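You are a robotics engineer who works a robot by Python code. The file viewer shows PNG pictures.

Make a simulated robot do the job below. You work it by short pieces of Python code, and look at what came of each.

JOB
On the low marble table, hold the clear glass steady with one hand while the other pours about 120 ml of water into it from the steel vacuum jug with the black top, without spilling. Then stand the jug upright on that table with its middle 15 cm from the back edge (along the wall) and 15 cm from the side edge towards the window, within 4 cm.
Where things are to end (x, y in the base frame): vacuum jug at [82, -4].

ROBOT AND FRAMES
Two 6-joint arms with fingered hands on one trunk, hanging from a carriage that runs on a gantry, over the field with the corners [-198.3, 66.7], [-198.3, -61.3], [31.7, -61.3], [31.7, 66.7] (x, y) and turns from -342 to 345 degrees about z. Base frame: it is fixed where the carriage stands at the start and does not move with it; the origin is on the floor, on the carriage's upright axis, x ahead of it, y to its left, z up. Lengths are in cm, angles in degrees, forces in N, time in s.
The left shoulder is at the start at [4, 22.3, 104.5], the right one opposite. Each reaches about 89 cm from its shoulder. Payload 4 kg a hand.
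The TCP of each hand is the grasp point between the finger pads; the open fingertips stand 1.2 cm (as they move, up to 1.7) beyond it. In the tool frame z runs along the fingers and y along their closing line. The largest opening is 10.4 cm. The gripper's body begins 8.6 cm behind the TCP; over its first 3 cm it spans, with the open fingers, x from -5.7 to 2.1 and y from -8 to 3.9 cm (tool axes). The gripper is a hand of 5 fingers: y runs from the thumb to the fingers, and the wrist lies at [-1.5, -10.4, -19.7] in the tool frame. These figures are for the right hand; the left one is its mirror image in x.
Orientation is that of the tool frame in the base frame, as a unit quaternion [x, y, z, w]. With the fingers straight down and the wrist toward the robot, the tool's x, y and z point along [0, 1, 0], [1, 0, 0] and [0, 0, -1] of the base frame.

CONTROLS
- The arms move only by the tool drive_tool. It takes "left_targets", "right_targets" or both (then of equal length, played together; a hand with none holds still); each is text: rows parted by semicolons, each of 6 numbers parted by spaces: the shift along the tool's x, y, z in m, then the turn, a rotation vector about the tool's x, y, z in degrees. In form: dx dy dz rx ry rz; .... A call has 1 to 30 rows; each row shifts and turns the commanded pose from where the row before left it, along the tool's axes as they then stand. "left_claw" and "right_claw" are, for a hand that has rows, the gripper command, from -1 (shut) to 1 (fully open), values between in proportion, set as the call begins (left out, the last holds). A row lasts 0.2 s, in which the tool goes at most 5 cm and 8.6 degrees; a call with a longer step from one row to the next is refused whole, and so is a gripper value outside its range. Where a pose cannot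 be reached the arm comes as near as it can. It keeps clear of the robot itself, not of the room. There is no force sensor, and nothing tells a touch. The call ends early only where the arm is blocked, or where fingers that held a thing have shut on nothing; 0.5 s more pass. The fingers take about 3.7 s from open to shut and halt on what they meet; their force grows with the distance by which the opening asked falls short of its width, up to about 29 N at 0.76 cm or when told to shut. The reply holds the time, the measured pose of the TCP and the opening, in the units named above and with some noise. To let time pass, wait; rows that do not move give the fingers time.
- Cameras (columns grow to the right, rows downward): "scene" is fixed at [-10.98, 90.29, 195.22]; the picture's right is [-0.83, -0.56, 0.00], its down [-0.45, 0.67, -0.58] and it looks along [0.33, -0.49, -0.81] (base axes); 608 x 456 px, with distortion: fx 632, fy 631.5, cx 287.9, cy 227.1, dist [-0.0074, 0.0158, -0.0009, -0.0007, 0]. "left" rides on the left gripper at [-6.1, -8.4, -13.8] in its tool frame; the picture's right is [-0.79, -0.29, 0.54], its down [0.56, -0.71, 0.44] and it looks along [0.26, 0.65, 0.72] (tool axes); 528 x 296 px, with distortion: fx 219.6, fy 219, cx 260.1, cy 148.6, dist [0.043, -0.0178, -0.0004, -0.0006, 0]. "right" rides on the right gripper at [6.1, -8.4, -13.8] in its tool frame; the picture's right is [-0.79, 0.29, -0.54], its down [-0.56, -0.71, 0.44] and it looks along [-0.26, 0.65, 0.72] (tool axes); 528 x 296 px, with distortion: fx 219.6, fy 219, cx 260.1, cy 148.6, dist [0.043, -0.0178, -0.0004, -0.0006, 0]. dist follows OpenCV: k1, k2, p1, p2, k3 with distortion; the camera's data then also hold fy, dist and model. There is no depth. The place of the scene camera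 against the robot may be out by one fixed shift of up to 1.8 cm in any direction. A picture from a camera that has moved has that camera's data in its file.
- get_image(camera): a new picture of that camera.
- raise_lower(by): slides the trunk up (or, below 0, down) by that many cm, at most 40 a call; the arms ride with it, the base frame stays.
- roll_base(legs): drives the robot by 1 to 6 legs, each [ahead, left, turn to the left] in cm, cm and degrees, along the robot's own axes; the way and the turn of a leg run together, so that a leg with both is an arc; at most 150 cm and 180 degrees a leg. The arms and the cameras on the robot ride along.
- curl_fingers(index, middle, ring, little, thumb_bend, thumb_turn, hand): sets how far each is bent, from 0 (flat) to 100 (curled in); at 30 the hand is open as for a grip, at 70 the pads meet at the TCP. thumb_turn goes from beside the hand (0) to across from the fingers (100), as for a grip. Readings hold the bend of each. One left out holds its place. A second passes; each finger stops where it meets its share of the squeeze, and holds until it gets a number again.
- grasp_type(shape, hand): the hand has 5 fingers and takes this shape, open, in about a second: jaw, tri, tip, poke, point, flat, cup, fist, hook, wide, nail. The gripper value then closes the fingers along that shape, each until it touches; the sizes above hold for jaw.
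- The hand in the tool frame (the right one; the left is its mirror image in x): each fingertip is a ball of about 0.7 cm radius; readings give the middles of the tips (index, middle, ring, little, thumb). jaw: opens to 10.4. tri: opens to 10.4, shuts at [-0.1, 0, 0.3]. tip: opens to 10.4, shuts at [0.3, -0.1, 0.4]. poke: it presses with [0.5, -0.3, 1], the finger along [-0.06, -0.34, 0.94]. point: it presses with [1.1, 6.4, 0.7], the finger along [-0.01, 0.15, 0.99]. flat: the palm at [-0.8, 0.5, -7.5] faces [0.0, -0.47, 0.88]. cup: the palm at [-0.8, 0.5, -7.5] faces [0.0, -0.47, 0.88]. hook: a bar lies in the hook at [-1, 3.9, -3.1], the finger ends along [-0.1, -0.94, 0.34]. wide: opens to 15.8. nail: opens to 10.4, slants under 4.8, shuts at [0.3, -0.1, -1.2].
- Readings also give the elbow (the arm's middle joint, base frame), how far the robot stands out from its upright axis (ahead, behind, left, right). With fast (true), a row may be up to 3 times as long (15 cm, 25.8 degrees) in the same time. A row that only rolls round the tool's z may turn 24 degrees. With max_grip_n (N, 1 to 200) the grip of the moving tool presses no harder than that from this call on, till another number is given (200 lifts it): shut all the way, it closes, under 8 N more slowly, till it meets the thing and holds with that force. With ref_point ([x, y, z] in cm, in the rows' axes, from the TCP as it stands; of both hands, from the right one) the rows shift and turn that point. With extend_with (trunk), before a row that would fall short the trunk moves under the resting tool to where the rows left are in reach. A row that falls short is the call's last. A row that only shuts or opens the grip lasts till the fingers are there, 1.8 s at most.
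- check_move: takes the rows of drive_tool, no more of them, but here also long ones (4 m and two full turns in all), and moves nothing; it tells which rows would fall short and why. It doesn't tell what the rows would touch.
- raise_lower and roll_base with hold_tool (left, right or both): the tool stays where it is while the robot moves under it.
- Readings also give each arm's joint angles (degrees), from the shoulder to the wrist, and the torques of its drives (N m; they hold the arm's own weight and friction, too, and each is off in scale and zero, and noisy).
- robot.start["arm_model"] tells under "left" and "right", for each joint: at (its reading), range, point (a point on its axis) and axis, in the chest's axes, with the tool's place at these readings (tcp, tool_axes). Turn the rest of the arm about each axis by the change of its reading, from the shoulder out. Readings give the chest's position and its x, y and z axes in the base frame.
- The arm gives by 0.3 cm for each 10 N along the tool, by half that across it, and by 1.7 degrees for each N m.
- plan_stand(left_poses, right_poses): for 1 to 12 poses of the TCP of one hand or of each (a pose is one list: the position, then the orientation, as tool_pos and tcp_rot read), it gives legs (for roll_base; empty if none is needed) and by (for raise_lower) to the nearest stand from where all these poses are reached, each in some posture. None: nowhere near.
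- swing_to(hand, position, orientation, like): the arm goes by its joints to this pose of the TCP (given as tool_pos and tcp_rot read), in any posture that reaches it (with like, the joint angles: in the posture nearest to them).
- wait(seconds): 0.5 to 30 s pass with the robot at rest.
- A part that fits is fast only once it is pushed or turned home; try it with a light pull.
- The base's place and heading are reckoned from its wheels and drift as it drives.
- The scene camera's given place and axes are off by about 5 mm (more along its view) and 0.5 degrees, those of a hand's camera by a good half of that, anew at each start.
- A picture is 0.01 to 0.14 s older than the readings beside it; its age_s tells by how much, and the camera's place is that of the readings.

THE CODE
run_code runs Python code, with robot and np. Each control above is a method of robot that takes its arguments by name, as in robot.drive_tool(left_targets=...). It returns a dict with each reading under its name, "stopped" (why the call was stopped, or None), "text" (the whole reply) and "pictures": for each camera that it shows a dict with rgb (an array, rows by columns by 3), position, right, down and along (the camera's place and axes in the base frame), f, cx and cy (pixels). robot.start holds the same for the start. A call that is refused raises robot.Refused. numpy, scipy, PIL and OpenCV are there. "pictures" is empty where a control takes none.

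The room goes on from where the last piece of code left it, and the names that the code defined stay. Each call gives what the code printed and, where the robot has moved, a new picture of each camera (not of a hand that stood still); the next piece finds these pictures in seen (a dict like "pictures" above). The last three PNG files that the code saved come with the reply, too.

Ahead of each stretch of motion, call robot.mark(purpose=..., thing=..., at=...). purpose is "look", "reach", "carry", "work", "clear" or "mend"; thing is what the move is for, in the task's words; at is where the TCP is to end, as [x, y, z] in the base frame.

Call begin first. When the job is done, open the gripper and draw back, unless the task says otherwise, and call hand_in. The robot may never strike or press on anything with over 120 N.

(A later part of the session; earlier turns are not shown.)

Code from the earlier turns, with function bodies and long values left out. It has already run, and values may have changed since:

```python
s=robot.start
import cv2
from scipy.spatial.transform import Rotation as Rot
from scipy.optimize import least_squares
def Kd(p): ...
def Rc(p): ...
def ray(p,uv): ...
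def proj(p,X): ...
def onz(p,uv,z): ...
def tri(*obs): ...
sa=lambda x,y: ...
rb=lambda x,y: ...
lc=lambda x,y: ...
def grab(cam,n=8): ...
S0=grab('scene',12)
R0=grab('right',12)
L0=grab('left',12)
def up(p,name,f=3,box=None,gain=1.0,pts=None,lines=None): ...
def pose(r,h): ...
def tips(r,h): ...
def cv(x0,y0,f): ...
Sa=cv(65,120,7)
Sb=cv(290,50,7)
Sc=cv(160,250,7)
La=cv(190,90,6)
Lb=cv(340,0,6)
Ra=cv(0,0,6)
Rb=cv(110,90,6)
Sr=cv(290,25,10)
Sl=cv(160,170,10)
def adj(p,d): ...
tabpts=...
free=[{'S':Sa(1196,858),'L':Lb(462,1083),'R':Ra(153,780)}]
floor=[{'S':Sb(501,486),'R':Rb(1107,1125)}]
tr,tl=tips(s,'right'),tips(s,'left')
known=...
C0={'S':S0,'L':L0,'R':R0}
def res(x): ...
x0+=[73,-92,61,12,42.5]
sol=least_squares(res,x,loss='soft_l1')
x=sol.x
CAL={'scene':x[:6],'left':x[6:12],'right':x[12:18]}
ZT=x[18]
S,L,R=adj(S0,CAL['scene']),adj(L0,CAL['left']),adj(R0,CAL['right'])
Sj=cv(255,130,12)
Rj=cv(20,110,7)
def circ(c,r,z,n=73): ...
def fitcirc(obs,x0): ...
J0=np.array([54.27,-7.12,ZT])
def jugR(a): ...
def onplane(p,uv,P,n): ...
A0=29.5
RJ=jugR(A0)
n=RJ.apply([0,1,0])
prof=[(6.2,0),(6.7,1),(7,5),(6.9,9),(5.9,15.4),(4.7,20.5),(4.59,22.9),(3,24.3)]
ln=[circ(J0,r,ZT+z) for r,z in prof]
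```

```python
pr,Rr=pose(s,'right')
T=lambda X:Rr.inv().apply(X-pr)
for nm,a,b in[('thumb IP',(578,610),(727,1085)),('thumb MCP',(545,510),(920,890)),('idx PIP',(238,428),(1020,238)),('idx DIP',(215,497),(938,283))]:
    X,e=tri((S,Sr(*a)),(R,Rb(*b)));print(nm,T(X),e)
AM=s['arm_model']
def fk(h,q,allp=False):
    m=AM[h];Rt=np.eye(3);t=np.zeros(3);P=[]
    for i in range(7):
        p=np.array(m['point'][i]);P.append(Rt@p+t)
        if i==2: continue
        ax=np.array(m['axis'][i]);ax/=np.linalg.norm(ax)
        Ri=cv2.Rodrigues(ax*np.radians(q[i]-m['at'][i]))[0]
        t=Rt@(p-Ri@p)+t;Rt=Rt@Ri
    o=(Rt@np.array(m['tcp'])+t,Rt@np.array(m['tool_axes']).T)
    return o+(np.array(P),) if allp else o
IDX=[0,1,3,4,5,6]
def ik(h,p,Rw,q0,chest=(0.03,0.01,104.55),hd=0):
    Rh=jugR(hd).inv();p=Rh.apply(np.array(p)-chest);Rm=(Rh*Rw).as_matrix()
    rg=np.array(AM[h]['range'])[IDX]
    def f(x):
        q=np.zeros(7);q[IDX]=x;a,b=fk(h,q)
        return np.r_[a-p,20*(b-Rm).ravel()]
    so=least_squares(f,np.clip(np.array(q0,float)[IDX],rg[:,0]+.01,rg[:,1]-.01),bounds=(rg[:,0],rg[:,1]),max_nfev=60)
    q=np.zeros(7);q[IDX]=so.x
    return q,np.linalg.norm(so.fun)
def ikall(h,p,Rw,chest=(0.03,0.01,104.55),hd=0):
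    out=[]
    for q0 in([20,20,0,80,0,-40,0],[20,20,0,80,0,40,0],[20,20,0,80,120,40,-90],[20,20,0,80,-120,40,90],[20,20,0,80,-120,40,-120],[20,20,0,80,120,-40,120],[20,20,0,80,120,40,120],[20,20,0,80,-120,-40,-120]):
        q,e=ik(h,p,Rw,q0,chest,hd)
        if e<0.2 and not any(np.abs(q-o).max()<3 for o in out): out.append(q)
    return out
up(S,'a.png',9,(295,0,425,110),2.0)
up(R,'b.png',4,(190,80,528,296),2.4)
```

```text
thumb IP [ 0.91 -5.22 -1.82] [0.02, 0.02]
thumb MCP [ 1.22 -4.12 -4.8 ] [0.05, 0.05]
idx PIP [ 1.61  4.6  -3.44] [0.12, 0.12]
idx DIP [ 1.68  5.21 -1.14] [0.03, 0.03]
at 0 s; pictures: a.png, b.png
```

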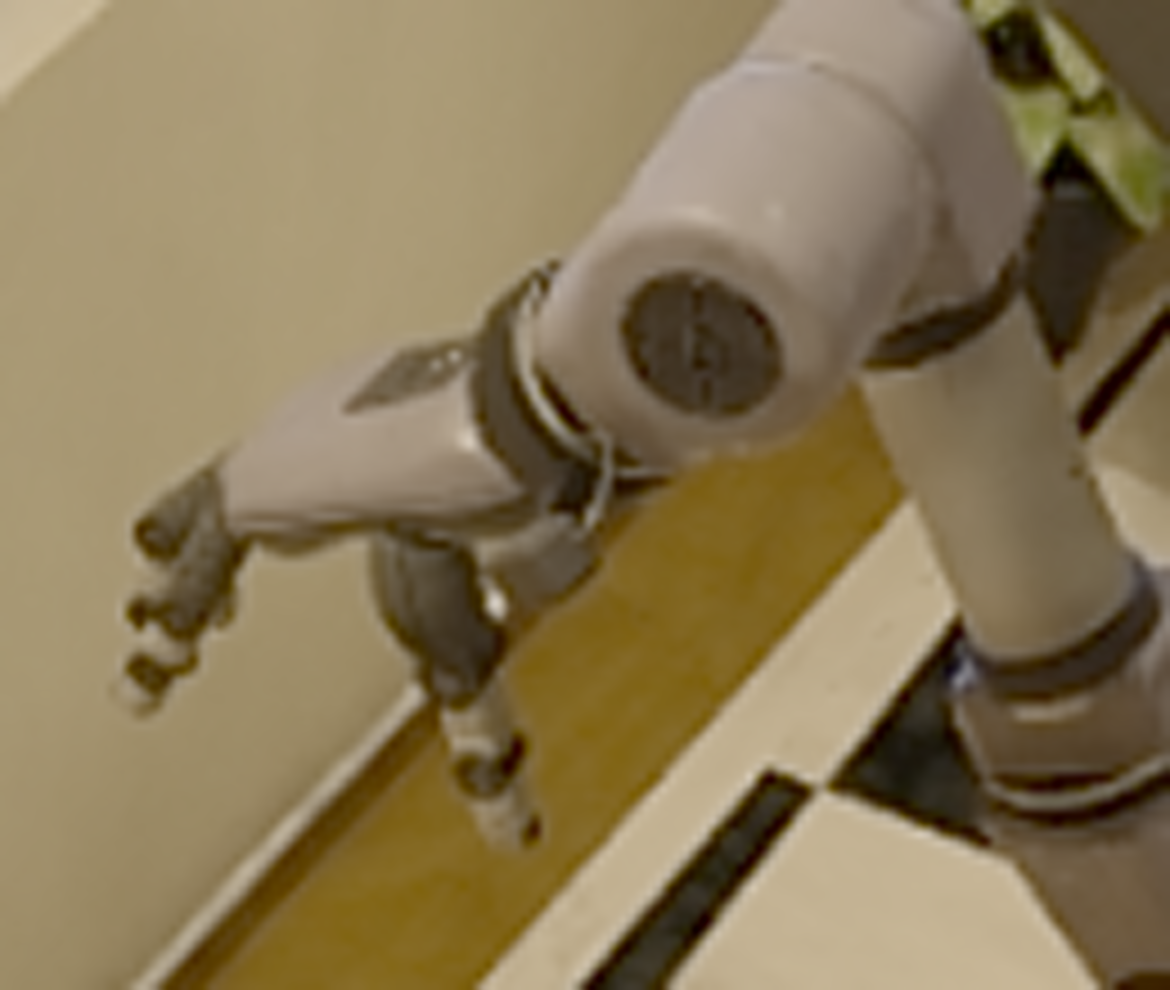

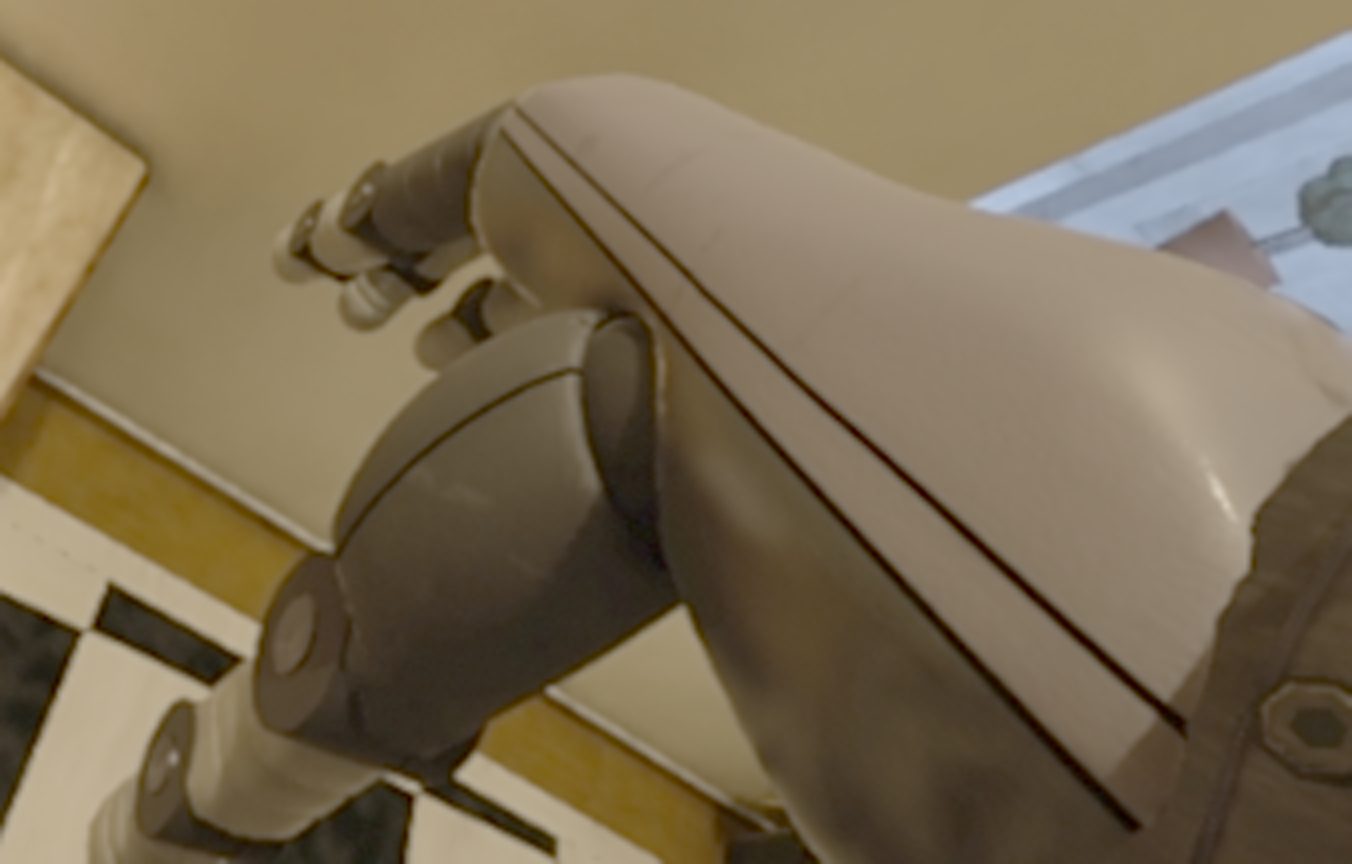

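```python
robot.mark(purpose="reach",thing="vacuum jug",at=[46,-10,60])
r=robot.grasp_type(shape='hook',hand='right')
print(r['text'])
FD=[(s['right_bend'],s['right_fingertips']),(r['right_bend'],r['right_fingertips'])]
def G(cam,n=6): return adj(grab(cam,n),CAL[cam])
S1=G('scene');R1=G('right')
up(S1,'a.png',9,(295,0,425,110),2.0,pts=tips(r,'right'))
up(R1,'b.png',3,None,2.2,pts=tips(r,'right'))
```

```text
t: 1.6
left_tool_pos: [55.37, 28.58, 78.74]
left_tcp_rot: [0.707, 0.707, -0.001, 0.0]
left_gripper_width: 10.37
left_shape: jaw
left_bend: [30.0, 30.0, 30.0, 30.0, 30.0, 98.0]
left_fingertips: [[-1.14, 5.8, 0.28], [1.05, 5.92, 0.44], [3.12, 5.91, 0.01], [5.53, 5.47, -1.77], [-0.04, -5.84, 0.14]]
left_joint angles: [29.2, 3.5, 0.0, 112.9, 3.6, -105.1, 1.5]
left_joint torques: [13.91, 3.08, -1.29, 5.71, -0.54, 0.66, 0.0]
left_elbow: [23.48, 24.16, 76.0]
right_tool_pos: [51.55, -20.31, 84.07]
right_tcp_rot: [0.707, 0.707, 0.0, 0.0]
right_gripper_width: 3.99
right_shape: hook
right_bend: [58.0, 52.0, 53.0, 62.0, 75.0, 12.0]
right_fingertips: [[0.9, 3.42, -1.66], [-1.0, 3.79, -1.02], [-2.92, 3.42, -1.32], [-4.9, 2.51, -2.71], [4.9, 4.91, -4.13]]
right_joint angles: [33.6, 15.2, 0.0, 119.4, -163.2, 114.9, -171.8]
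right_joint torques: [15.87, 3.58, 0.45, 4.1, 0.34, -0.71, 0.04]
right_elbow: [24.89, -31.1, 78.55]
trunk travel left (down, up): [-21.8, 58.2]
robot x, y, heading: [0.26, 0.06, 0.1]
stands out: [62.9, 9.4, 34.8, 37.5]
chest position: [0.03, 0.01, 104.55]
chest axes: [[1.0, 0.0, 0.0], [0.0, 1.0, 0.0], [0.0, 0.0, 1.0]]
at 2 s; pictures: scene, right, a.png, b.png
```

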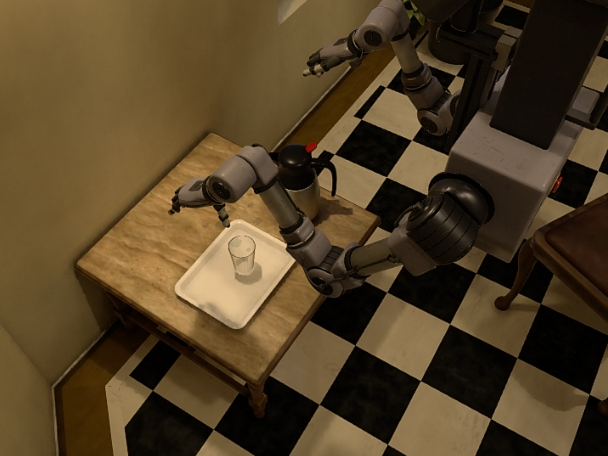

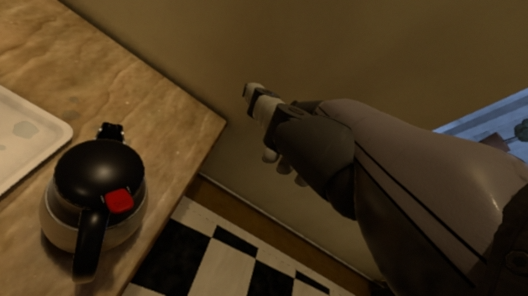

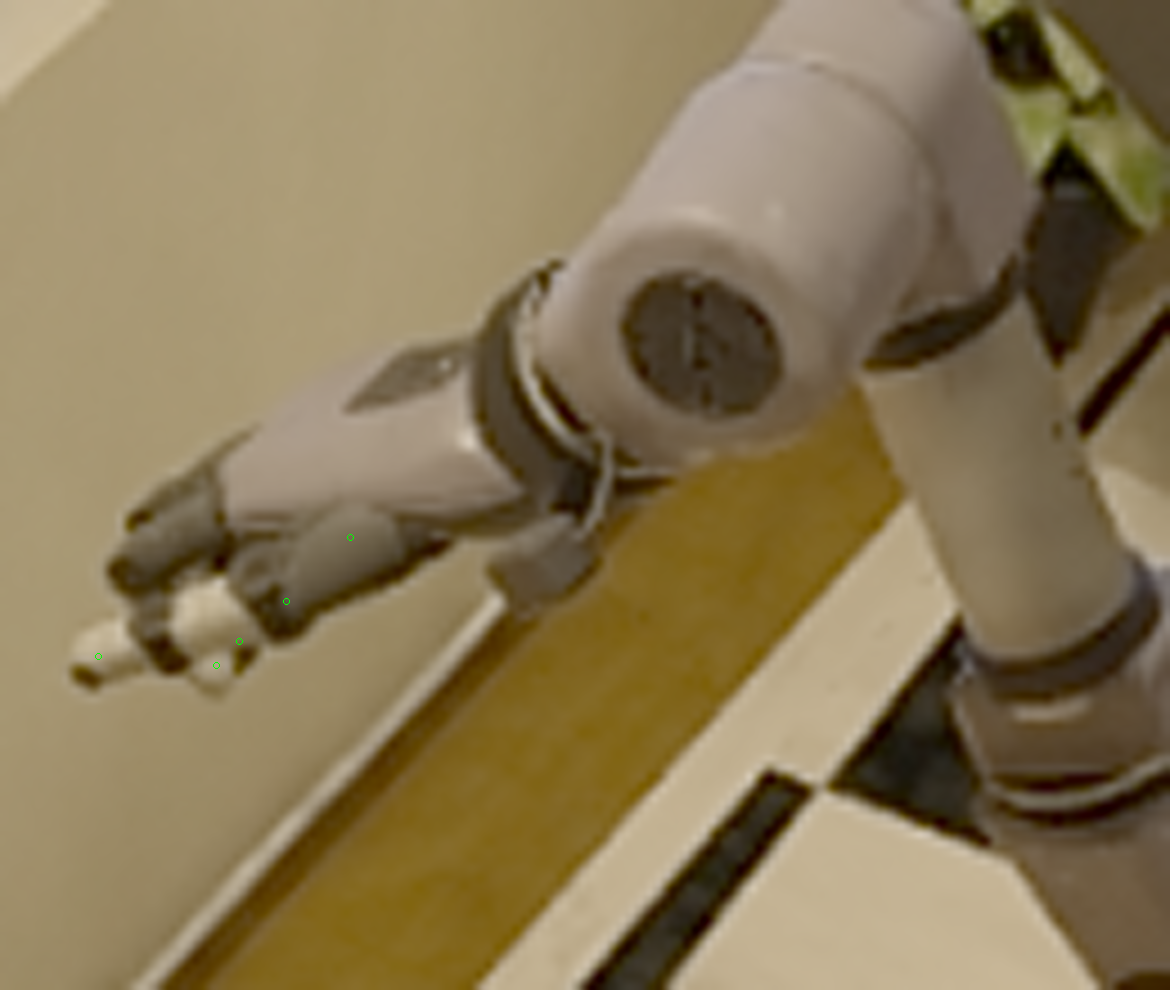

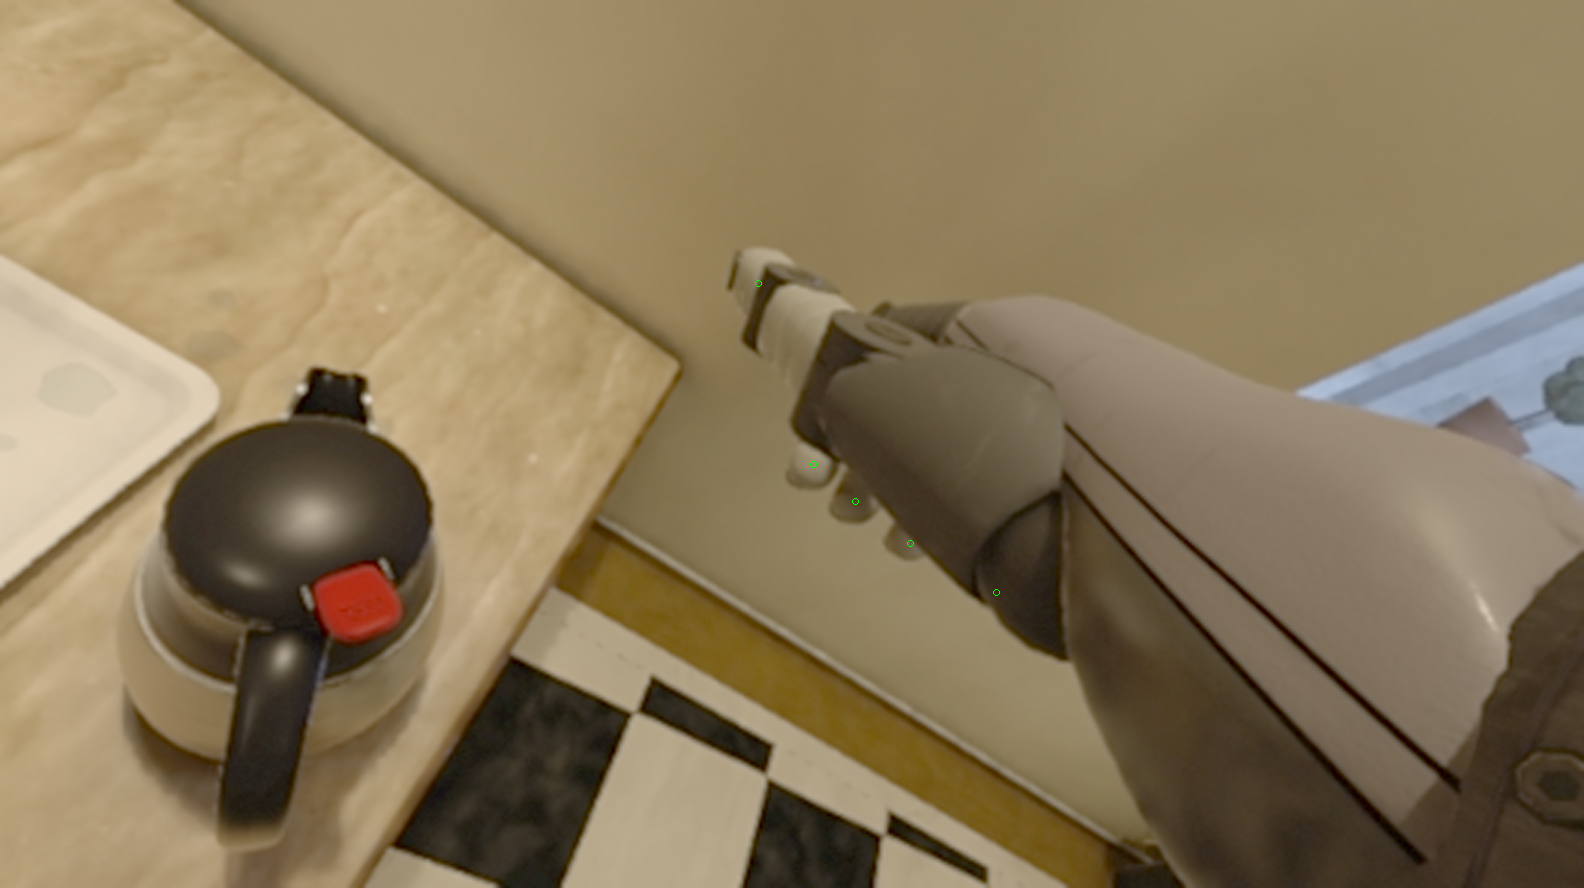

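```python
Sh=cv(295,0,9);R3=cv(0,0,3)
for nm,a,b in[('thumb IP',(148,620),(795,275)),('thumb MCP',(258,570),(888,333))]:
    X,e=tri((S1,Sh(*a)),(R1,R3(*b)));print(nm,T(X),e)
print('idx PIP',T(onplane(S1,Sh(128,575),pr+Rr.apply([1.65,0,0]),Rr.apply([1,0,0]))))
r=robot.curl_fingers(index=42,middle=42,ring=42,little=42,thumb_bend=40,hand='right')
print(r['right_bend'],r['right_fingertips'],r['right_gripper_width'],r['right_shape'])
FD.append((r['right_bend'],r['right_fingertips']))
S2=G('scene');R2=G('right')
up(S2,'a.png',12,(295,30,385,110),2.0,pts=tips(r,'right'))
up(R2,'b.png',5,(130,50,400,240),2.2,pts=tips(r,'right'))
```

```text
thumb IP [ 4.62  3.49 -5.92] [0.04, 0.04]
thumb MCP [ 3.31  0.8  -8.03] [0.07, 0.07]
idx PIP [ 1.65  6.01 -4.23]
[63.0, 44.0, 49.0, 71.0, 41.0, 14.0] [[0.84, 2.42, -0.36], [-0.99, 4.13, 0.33], [-2.92, 3.59, -0.27], [-4.58, 1.1, -1.89], [9.38, -0.44, -4.95]] 8.52 fingers
at 3 s; pictures: scene, right, a.png, b.png
```

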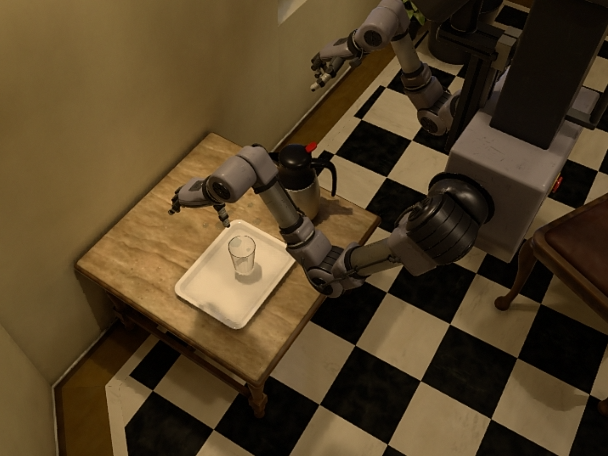

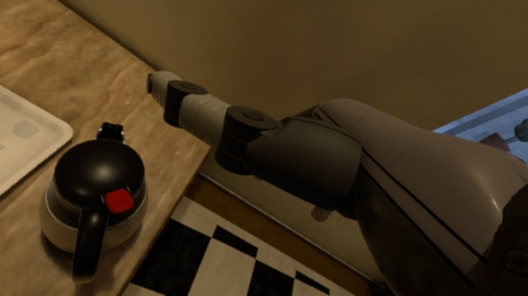

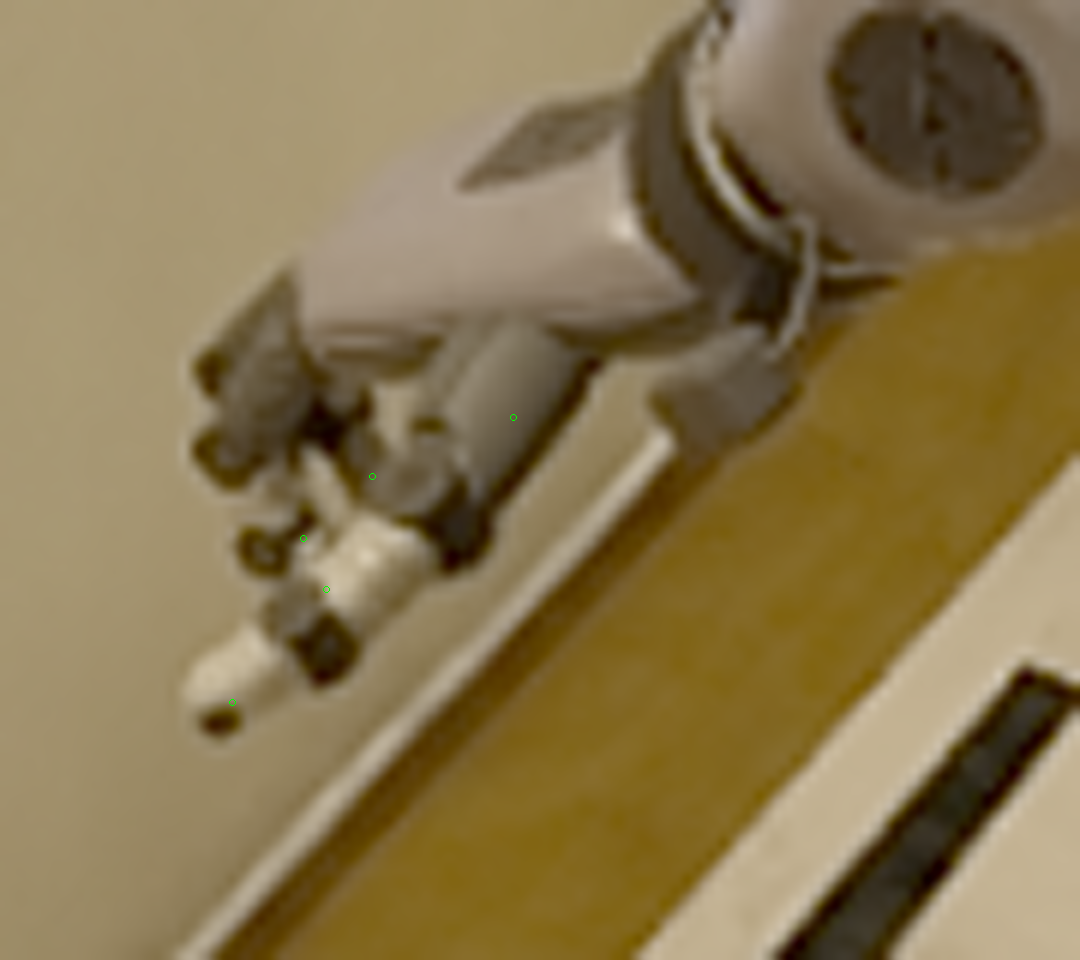

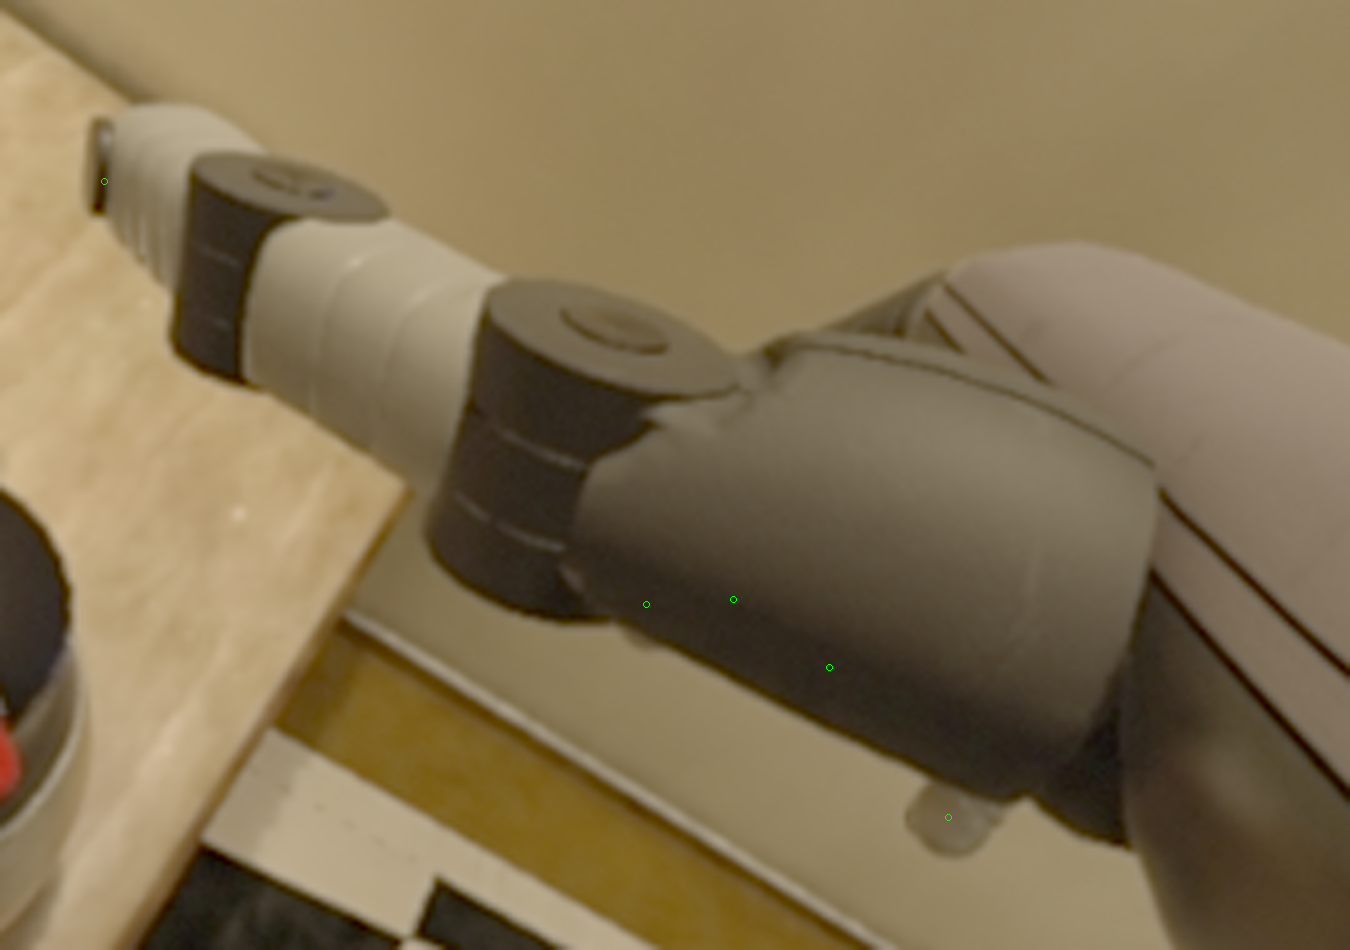

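```python
g=robot.get_image(camera='right');print({k:v for k,v in g.items() if k!='pictures'})
print(r['text'][:200],r['stopped'])
S2b=G('scene');R2b=G('right')
up(S2b,'a.png',12,(295,30,385,110),2.0,pts=tips(r,'right'))
up(R2b,'b.png',5,(130,50,400,240),2.2,pts=tips(r,'right'))
print(robot.check_move(right_targets='0 0 0 0 0 0'))
```

```text
{'stopped': None, 'text': 'taken', 'taken': ''}
t: 2.9
left_tool_pos: [55.38, 28.58, 78.74]
left_tcp_rot: [0.707, 0.707, -0.001, 0.0]
left_gripper_width: 10.37
left_shape: jaw
left_bend: [30.0, 30.0, 30.0, 30.0, 30.0, 98.0]
left_fingertips: [[-1.14 None
{'stopped': None, 'text': 'every row is in reach\nright fingertips at the last pose, as now bent (base frame): [[54.0, -19.6, 84.5], [55.8, -21.4, 83.8], [55.2, -23.3, 84.3], [52.7, -25.0, 85.9], [51.2, -11.1, 89.1]]', 'every row is in reach': '', 'right fingertips at the last pose, as now bent (base frame)': [[54.0, -19.6, 84.5], [55.8, -21.4, 83.8], [55.2, -23.3, 84.3], [52.7, -25.0, 85.9], [51.2, -11.1, 89.1]], 'pictures': {}}
at 3 s; pictures: scene, a.png, b.png
```

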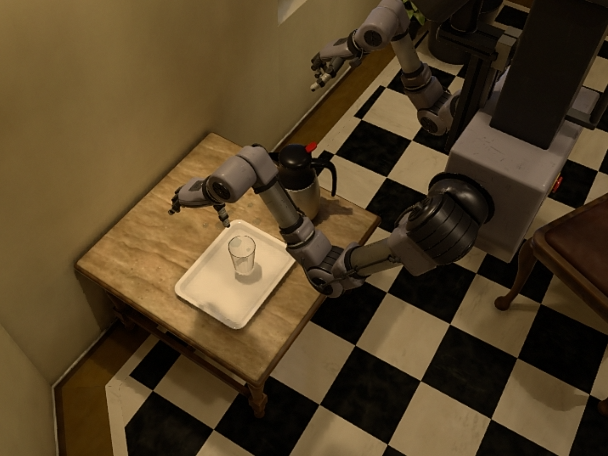

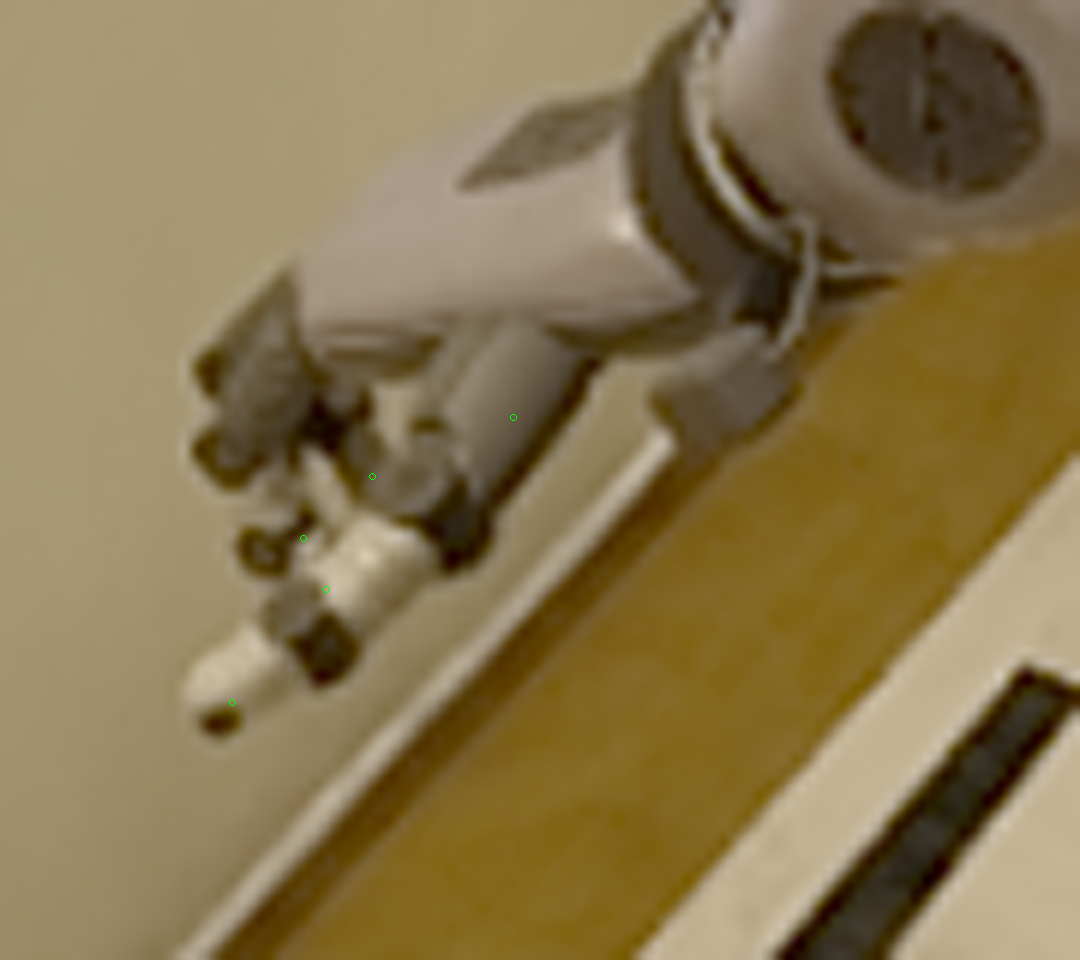

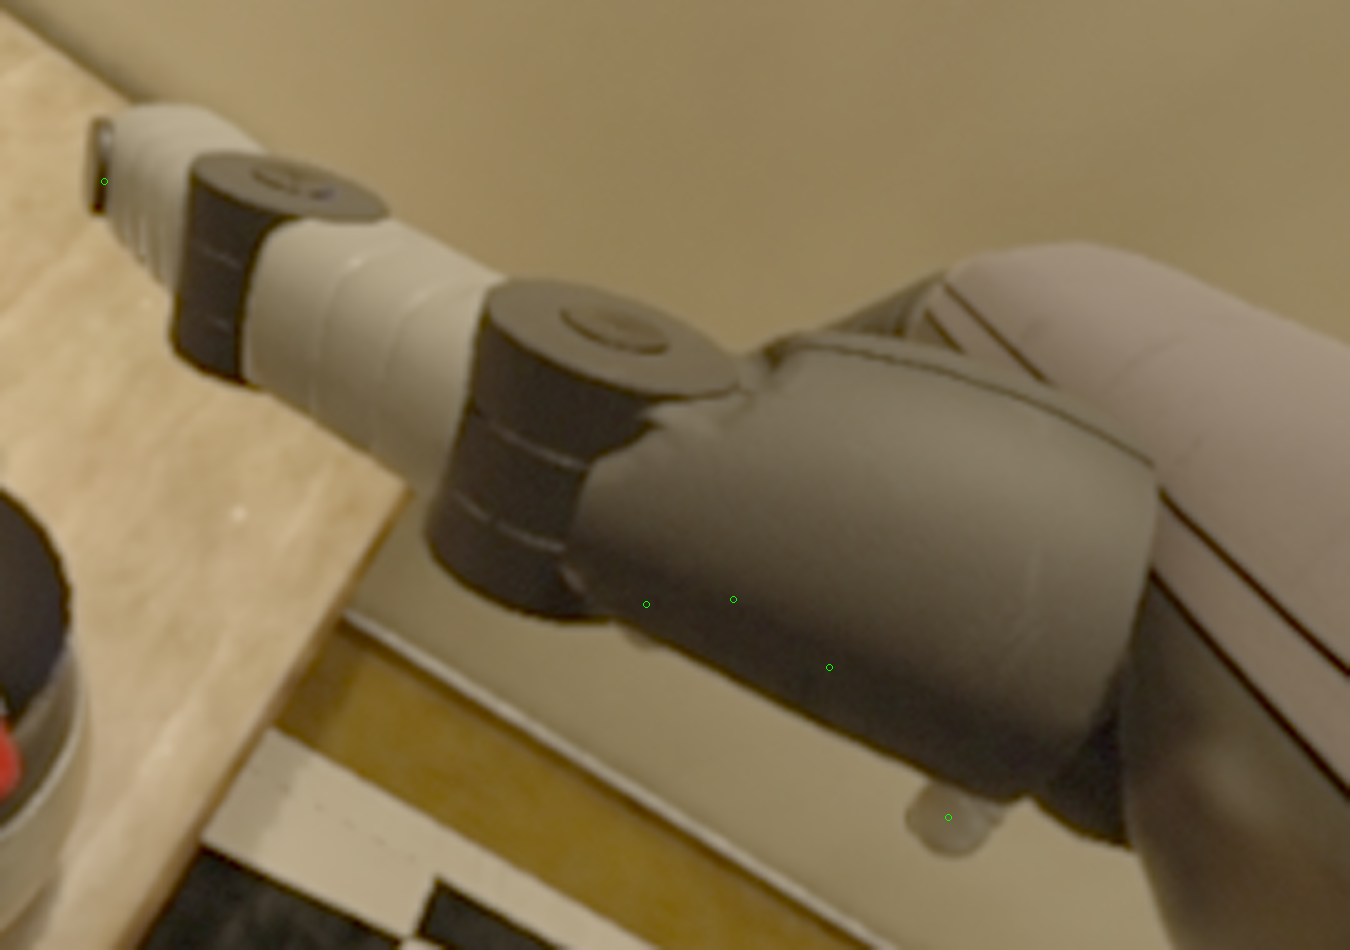

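```python
Sh2=cv(295,30,12);R5=cv(130,50,5)
av=np.array([0,.882,.471]);nv=np.array([0,-.471,.882]);P0=np.array([0,.5,-7.5])
HM=np.array([[1,0,0],av,nv])   # rows: x,A,N in tool
toH=lambda X:(np.array(X)-P0)@HM.T
toT=lambda H:np.array(H)@HM+P0
for nm,a,b in[('thumb IP',(295,605),(293,184)),('thumb MCP',(415,480),(615,326))]:
    X,e=tri((S2,Sh2(*a)),(R2,R5(*b)));print(nm,toH(T(X)),e)
print(toH([[4.62,3.49,-5.92],[3.31,.8,-8.03],[.91,-5.22,-1.82],[1.22,-4.12,-4.8]]))
for b,t in FD: print(b,toH(t).round(2).tolist())
for u in[(228,455),(263,550)]: print(toH(T(onplane(S2,Sh2(*u),pr+Rr.apply([1.65,0,0]),Rr.apply([1,0,0])))))
# palm outline, index side
R4=cv(190,80,4)
for u in[(515,100),(475,170),(478,240),(530,300),(600,308),(660,340),(665,540),(740,720),(820,860)]:
    print(u,[toH(T(onplane(R,R4(*u),pr+Rr.apply([xx,0,0]),Rr.apply([1,0,0])))) for xx in(1.8,1,0)])
from scipy.interpolate import splprep,splev
from scipy.spatial import cKDTree
cl=np.array([(-4.3,20.75),(-7,21.2),(-8.5,21.0),(-9.65,20.3),(-10.6,18.75),(-11.15,16.1),(-11.4,12.6),(-11.4,8.9),(-11.35,7.4)])
tck,_=splprep(cl.T,s=0.01);CL=np.array(splev(np.linspace(0,1,600),tck)).T;KT=cKDTree(CL)
def sd_handle(X):
    d,i=KT.query(X[:,[0,2]]);hw=1.15+0.2*np.clip((CL[i,0]+9)/4.5,0,1)
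    q=np.c_[d-(.55-.35),np.abs(X[:,1])-(hw-.35)]
    return np.linalg.norm(np.maximum(q,0),axis=1)+np.minimum(q.max(1),0)-.35
PW=np.array([0,1,4,7,10,15.4,18,20,22,23,24,24.7]);PR=np.array([6.5,7,7.5,7.5,7.2,5.9,5.0,4.4,4.5,4.55,3.9,0.1])
ww=np.linspace(0,24.7,1500);PB=np.c_[np.interp(ww,PW,PR),ww];KB=cKDTree(PB)
def sd_body(X):
    rr=np.hypot(X[:,0],X[:,1]);d,_=KB.query(np.c_[rr,X[:,2]])
    return np.where((rr<np.interp(X[:,2],PW,PR))&(X[:,2]>0)&(X[:,2]<24.7),-d,d)
A0=29.0;RJ=jugR(A0)
LEV=RJ.inv().apply(np.array([[51.43,-9.3,67.02],[53.26,-10.46,67.11],[51.53,-12.72,68.37],[49.97,-11.65,68.48]])-J0);print(LEV)
try:
    import matplotlib;print('mpl')
except Exception as e: print(e)
```

```text
thumb IP [ 7.83 -0.81  1.35] [0.1, 0.1]
thumb MCP [ 5.23 -2.77  0.17] [0.1, 0.1]
[[ 4.62  3.38 -0.01]
 [ 3.31  0.01 -0.61]
 [ 0.91 -2.37  7.7 ]
 [ 1.22 -2.8   4.56]]
[30.0, 30.0, 30.0, 30.0, 30.0, 98.0] [[1.05, 8.39, 4.4], [-0.97, 8.42, 4.43], [-3.05, 8.26, 4.08], [-5.5, 7.09, 2.6], [0.01, -2.02, 9.78]]
[58.0, 52.0, 53.0, 62.0, 75.0, 12.0] [[0.9, 5.33, 3.78], [-1.0, 5.95, 4.17], [-2.92, 5.49, 4.08], [-4.9, 4.03, 3.28], [4.9, 5.48, 0.9]]
[63.0, 44.0, 49.0, 71.0, 41.0, 14.0] [[0.84, 5.06, 5.39], [-0.99, 6.89, 5.2], [-2.92, 6.13, 4.92], [-4.58, 3.17, 4.67], [9.38, 0.37, 2.69]]
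[1.65 5.39 1.53]
[1.65 5.55 3.87]
(515, 100) [array([ 1.8 ,  2.29, -1.51]), array([ 1.  ,  4.54, -1.45]), array([ 0.  ,  7.36, -1.39])]
(475, 170) [array([ 1.8 ,  1.57, -0.46]), array([ 1.  ,  3.69, -0.22]), array([0.  , 6.35, 0.08])]
(478, 240) [array([ 1.8 , -0.18, -0.  ]), array([1.  , 1.63, 0.32]), array([0.  , 3.9 , 0.71])]
(530, 300) [array([ 1.8 , -2.2 , -0.19]), array([ 1.  , -0.75,  0.09]), array([0.  , 1.07, 0.45])]
(600, 308) [array([ 1.8 , -3.22, -0.72]), array([ 1.  , -1.95, -0.53]), array([ 0.  , -0.35, -0.29])]
(660, 340) [array([ 1.8 , -4.16, -0.95]), array([ 1.  , -3.05, -0.8 ]), array([ 0.  , -1.67, -0.62])]
(665, 540) [array([ 1.8 , -5.78, -0.15]), array([ 1.  , -4.96,  0.14]), array([-0.  , -3.93,  0.5 ])]
(740, 720) [array([ 1.8 , -7.06, -0.01]), array([ 1.  , -6.46,  0.31]), array([ 0.  , -5.71,  0.7 ])]
(820, 860) [array([ 1.8 , -7.8 , -0.02]), array([ 1.  , -7.33,  0.29]), array([ 0.  , -6.75,  0.68])]
[[-3.54 -0.53 24.23]
 [-2.5  -2.43 24.32]
 [-5.11 -3.57 25.58]
 [-5.96 -1.88 25.69]]
No module named 'matplotlib'
at 3 s; pictures: none, as the robot has not moved
```

```python
FM={'i':(1.1,2.3,4.3,2.4,1.6),'m':(-1,2.5,4.6,2.7,1.7),'r':(-3,2.2,4.3,2.5,1.6),'l':(-4.9,1.4,3.5,2.0,1.4)}
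def finger(k,q):
    x,a0,*Ls=FM[k];p=np.array([x,a0,-1.2]);P=[p];an=0
    for Lk,qq in zip(Ls,q):
        an+=np.radians(qq);p=p+Lk*np.array([{'i':-.05,'m':0,'r':.04,'l':.05}[k],np.cos(an),np.sin(an)]);P.append(p)
    return np.array(P)
def thumb(phi,turn):
    th=np.radians((98-turn)*.845);e=np.array([np.sin(th),0,np.cos(th)]);ph=np.radians(phi)
    B=np.array([0,-4,-.5])+.3*e;d=np.cos(ph)*np.array([0,1,0])+np.sin(ph)*e
    return np.array([B+d*l for l in(0,4.9,8.1,10.2)])
def seg(a,b,n=10): return a+(b-a)*np.linspace(0,1,n)[:,None]
def gripR(p,psi,roll=0):
    # columns: hand x,A,N in the jug frame
    M=np.array([[0,1,0],[0,0,1],[1,0,0]],float)
    return Rot.from_euler('y',p,degrees=True).as_matrix()@M@Rot.from_euler('XY',[-psi,roll],degrees=True).as_matrix()
palm=np.array([[x,a,0] for x in np.linspace(-5.3,1.6,15) for a in np.linspace(-5,2.2 if x>-4 else 1.3,15)])
def place(p,psi,roll,q1=72,sidx=None):
    M=gripR(p,psi,roll)
    def f(t):
        J=lambda H:H@M.T+t
        dp=sd_handle(J(palm)).min()
        df=min(sd_handle(J(seg(*finger(k,(q1,0,0))[:2]))).min()-.85 for k in FM)
        return dp,df
    best=None
    def g(t):
        dp,df=f(t);pi=finger('i',(q1,0,0));c=(pi[0]*.4+pi[1]*.6)@M.T+t
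        return [dp,df,c[0]-sidx]
    t0=np.array([-10.3,0,19])-M@np.array([-2,1.5,1.2])
    return M,least_squares(g,t0,diff_step=1e-3,x_scale=1).x
def report(M,t,q1=72):
    J=lambda H:H@M.T+t;Hh=lambda X:(X-t)@M
    print('  prox gaps',[round(float(sd_handle(J(seg(*finger(k,(q1,0,0))[:2]))).min()-.85),2) for k in FM],'body',[round(float(sd_body(J(seg(*finger(k,(q1,0,0))[[0,3]]))).min()-.9),2) for k in FM],'palm',sd_handle(J(palm)).min().round(2))
    h=Hh(np.c_[CL[:,0],0*CL[:,0],CL[:,1]])
    print('  handle A,N at fingers',[h[np.argmin(abs(h[:,0]-FM[k][0])),1:].round(1).tolist() for k in FM])
    lv=Hh(LEV[2:]);print('  lever RR,RL',lv.round(1).tolist(),'rho',np.hypot(lv[:,0]-.3,lv[:,1]+4).round(1),'phi',np.degrees(np.arctan2(lv[:,0]-.3,lv[:,1]+4)).round(0))
print(gripR(0,20,0),gripR(0,0,10))
for p,si in((25,-8.3),(32,-7.8),(40,-7.2),(48,-6.4)):
    for psi,ro in((0,0),(-18,0),(-18,8),(0,10),(20,10)):
        M,t=place(p,psi,ro,72,si);print(p,psi,ro,t);report(M,t)
```

```text
[[ 0.    0.94  0.34]
 [ 0.   -0.34  0.94]
 [ 1.    0.    0.  ]] [[ 0.    1.    0.  ]
 [-0.17  0.    0.98]
 [ 0.98  0.    0.17]]
25 0 0 [-11.92  -1.11  19.53]
  prox gaps [-0.28, -0.09, -0.92, -0.93] body [2.57, 2.54, 3.07, 4.15] palm -0.04
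  handle A,N at fingers [[1.6, 1.1], [1.6, 1.1], [2.2, 1.1], [2.9, 1.1]]
  lever RR,RL [[8.4, 3.6, -2.5], [8.1, 2.8, -0.8]] rho [11.1 10.4] phi [47. 49.]
25 -18 0 [-10.91  -1.46  25.02]
  prox gaps [2.25, 0.58, -0.4, -0.17] body [3.17, 3.4, 4.55, 5.78] palm 0.47
  handle A,N at fingers [[7.9, -1.0], [7.9, -1.0], [3.9, 0.3], [3.2, 0.5]]
  lever RR,RL [[3.0, 4.1, -3.6], [2.7, 3.9, -1.7]] rho [8.5 8.2] phi [18. 17.]
25 -18 8 [-10.28  -2.42  14.76]
  prox gaps [2.43, 1.77, 0.65, -0.88] body [0.43, 0.71, 1.45, 2.71] palm 0.17
  handle A,N at fingers [[-0.8, 3.0], [-0.0, 2.4], [0.8, 1.9], [1.6, 1.4]]
  lever RR,RL [[12.0, -0.2, 0.6], [11.5, -0.5, 2.4]] rho [12.3 11.7] phi [72. 73.]
25 0 10 [-12.23  -1.81  15.45]
  prox gaps [0.78, 0.15, -0.87, -0.88] body [1.26, 1.49, 2.16, 3.33] palm 0.05
  handle A,N at fingers [[0.6, 2.0], [1.3, 1.7], [2.2, 1.3], [3.1, 1.0]]
  lever RR,RL [[12.3, 2.2, 0.4], [11.8, 1.4, 2.0]] rho [13.5 12.7] phi [63. 65.]
25 20 10 [-11.15  -1.99  15.55]
  prox gaps [2.21, 1.7, 0.75, -0.64] body [-2.15, -2.14, -1.5, 0.06] palm 0.49
  handle A,N at fingers [[-1.2, 1.9], [-0.5, 1.8], [0.2, 1.7], [1.0, 1.7]]
  lever RR,RL [[11.6, 1.7, 1.0], [11.2, 0.4, 2.2]] rho [12.7 11.7] phi [63. 68.]
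32 0 0 [-10.94  -1.15  10.44]
  prox gaps [1.9, 0.97, -0.0, 0.72] body [-0.58, 0.03, 1.15, 2.74] palm 0.0
  handle A,N at fingers [[-1.2, 1.2], [0.1, 1.2], [1.3, 1.2], [1.3, 1.2]]
  lever RR,RL [[15.9, -3.1, -2.4], [15.6, -3.9, -0.7]] rho [15.7 15.3] phi [87. 89.]
32 -18 0 [-10.58  -1.85  22.32]
  prox gaps [-0.79, -0.68, -0.78, -0.76] body [2.49, 3.3, 4.04, 5.19] palm 0.02
  handle A,N at fingers [[4.2, 0.6], [2.5, 1.1], [2.3, 1.2], [2.9, 1.0]]
  lever RR,RL [[5.7, 2.2, -2.5], [5.3, 2.0, -0.7]] rho [8.2 7.8] phi [41. 40.]
32 -18 8 [-10.8   -1.56  20.02]
  prox gaps [0.05, 0.43, -0.64, -0.68] body [2.44, 2.8, 3.62, 5.0] palm -0.51
  handle A,N at fingers [[1.5, 1.3], [1.2, 1.1], [1.9, 0.6], [2.8, 0.0]]
  lever RR,RL [[8.0, 1.2, -1.4], [7.4, 0.9, 0.4]] rho [9.3 8.6] phi [56. 55.]
32 0 10 [-11.05  -1.14  21.22]
  prox gaps [-0.91, -0.11, -0.89, -0.91] body [2.04, 2.38, 3.09, 4.33] palm -0.46
  handle A,N at fingers [[2.4, 1.4], [1.6, 1.0], [1.9, 0.6], [2.8, 0.3]]
  lever RR,RL [[7.2, 2.7, -1.2], [6.5, 1.9, 0.4]] rho [9.6 8.6] phi [46. 46.]
32 20 10 [-11.47  -0.74  21.63]
  prox gaps [-1.09, -0.41, -0.98, -1.15] body [0.51, 0.62, 1.21, 2.73] palm -0.15
  handle A,N at fingers [[2.8, 2.0], [1.8, 1.3], [2.0, 1.0], [2.8, 1.0]]
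  lever RR,RL [[6.9, 4.1, -0.3], [6.3, 2.8, 0.9]] rho [10.4  9. ] phi [39. 42.]
40 0 0 [-10.59  -1.29  21.65]
  prox gaps [-0.81, -0.03, -0.79, -0.81] body [1.98, 2.45, 3.29, 4.7] palm 0.1
  handle A,N at fingers [[2.2, 1.3], [1.6, 1.3], [2.1, 1.3], [3.3, 1.3]]
  lever RR,RL [[6.5, 1.7, -2.3], [6.1, 1.0, -0.6]] rho [8.4 7.6] phi [48. 49.]
40 -18 0 [-10.18  -1.82  21.26]
  prox gaps [-0.6, 0.29, -0.6, -0.61] body [2.26, 2.85, 3.8, 5.23] palm -0.07
  handle A,N at fingers [[2.1, 1.2], [1.6, 1.4], [2.1, 1.2], [3.2, 0.9]]
  lever RR,RL [[6.6, 0.5, -2.0], [6.1, 0.3, -0.2]] rho [7.7 7.3] phi [54. 53.]
40 -18 8 [-10.15  -2.12  21.14]
  prox gaps [-0.56, 0.34, -0.64, -0.64] body [2.09, 2.75, 3.77, 5.25] palm -0.22
  handle A,N at fingers [[2.2, 1.7], [1.6, 1.6], [2.0, 1.2], [3.2, 0.5]]
  lever RR,RL [[6.8, 0.5, -0.8], [6.1, 0.3, 1.0]] rho [7.9 7.2] phi [55. 53.]
40 0 10 [-10.67  -1.77  21.63]
  prox gaps [-0.76, 0.03, -0.82, -0.83] body [1.6, 2.15, 3.06, 4.46] palm 0.01
  handle A,N at fingers [[2.4, 2.0], [1.7, 1.6], [2.1, 1.3], [3.2, 0.9]]
  lever RR,RL [[6.8, 1.7, -0.6], [6.1, 1.0, 1.0]] rho [8.7 7.6] phi [49. 49.]
40 20 10 [-9.91 -2.33 13.57]
  prox gaps [3.44, 2.46, 1.13, -0.55] body [-3.77, -3.31, -2.14, -0.02] palm 0.28
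  handle A,N at fingers [[-3.4, 1.5], [-2.0, 1.6], [-0.6, 1.8], [0.9, 2.0]]
  lever RR,RL [[12.5, -3.4, -0.4], [11.9, -4.6, 0.9]] rho [12.3 11.6] phi [87. 93.]
48 0 0 [-9.76 -1.06 21.58]
  prox gaps [-0.39, 0.39, -0.64, -0.81] body [1.37, 2.08, 3.14, 4.73] palm -0.17
  handle A,N at fingers [[1.6, 1.1], [1.1, 1.1], [1.8, 1.1], [3.3, 1.1]]
  lever RR,RL [[6.1, 0.1, -2.5], [5.6, -0.5, -0.8]] rho [7.2 6.3] phi [55. 57.]
48 -18 0 [-9.44 -1.88 21.67]
  prox gaps [-0.61, 0.41, -0.5, -0.61] body [1.67, 2.58, 3.75, 5.32] palm -0.04
  handle A,N at fingers [[2.1, 1.3], [1.5, 1.5], [2.0, 1.3], [3.3, 0.9]]
  lever RR,RL [[5.8, -0.5, -1.6], [5.3, -0.6, 0.2]] rho [6.5 6. ] phi [58. 56.]
48 -18 8 [-9.53 -2.28 21.39]
  prox gaps [-0.43, 0.52, -0.59, -0.6] body [1.59, 2.49, 3.72, 5.34] palm -0.06
  handle A,N at fingers [[2.1, 1.9], [1.4, 1.8], [2.0, 1.3], [3.4, 0.6]]
  lever RR,RL [[6.2, -0.6, -0.3], [5.4, -0.6, 1.4]] rho [6.8 6.1] phi [60. 57.]
48 0 10 [-10.    -1.52  21.3 ]
  prox gaps [-0.03, 0.46, -0.78, -0.78] body [1.03, 1.79, 2.89, 4.5] palm -0.25
  handle A,N at fingers [[1.5, 1.7], [1.1, 1.4], [1.8, 1.0], [3.4, 0.7]]
  lever RR,RL [[6.8, 0.1, -0.9], [5.9, -0.6, 0.7]] rho [7.6 6.6] phi [58. 58.]
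48 20 10 [-10.33  -0.92  21.66]
  prox gaps [-0.23, 0.15, -0.83, -1.03] body [-0.34, 0.08, 1.1, 3.08] palm -0.03
  handle A,N at fingers [[1.5, 1.8], [1.1, 1.2], [1.9, 1.1], [3.2, 1.3]]
  lever RR,RL [[6.8, 1.5, -1.1], [6.0, 0.3, 0.1]] rho [8.5 7.1] phi [50. 53.]
at 3 s; pictures: none, as the robot has not moved
```

```python
r=robot.curl_fingers(index=55,middle=83,ring=83,little=83,hand='right')
print(r['t'],r['right_bend'],toH(r['right_fingertips']).round(2).tolist(),r['right_gripper_width'],r['right_shape'])
FD.append((r['right_bend'],r['right_fingertips']))
S3=G('scene');R3_=G('right')
up(S3,'a.png',12,(295,30,385,110),2.0,pts=tips(r,'right'))
print(robot.check_move(right_targets='0 0 0 0 0 0')['text'],tips(r,'right'))
```

```text
4.2 [55.0, 78.0, 78.0, 83.0, 40.0, 13.0] [[0.74, 5.51, 5.99], [-0.97, 2.07, 5.97], [-2.46, 1.55, 5.71], [-4.09, 0.32, 4.61], [9.98, -1.98, 2.96]] 10.74 fingers
every row is in reach
right fingertips at the last pose, as now bent (base frame): [[54.2, -19.6, 83.7], [51.1, -21.4, 85.5], [50.9, -22.9, 85.8], [50.2, -24.5, 87.4], [49.0, -10.4, 89.9]] [[ 54.09 -19.57  83.69]
 [ 51.07 -21.28  85.33]
 [ 50.73 -22.77  85.8 ]
 [ 50.16 -24.4   87.35]
 [ 48.91 -10.33  89.89]]
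at 4 s; pictures: scene, right, a.png
```

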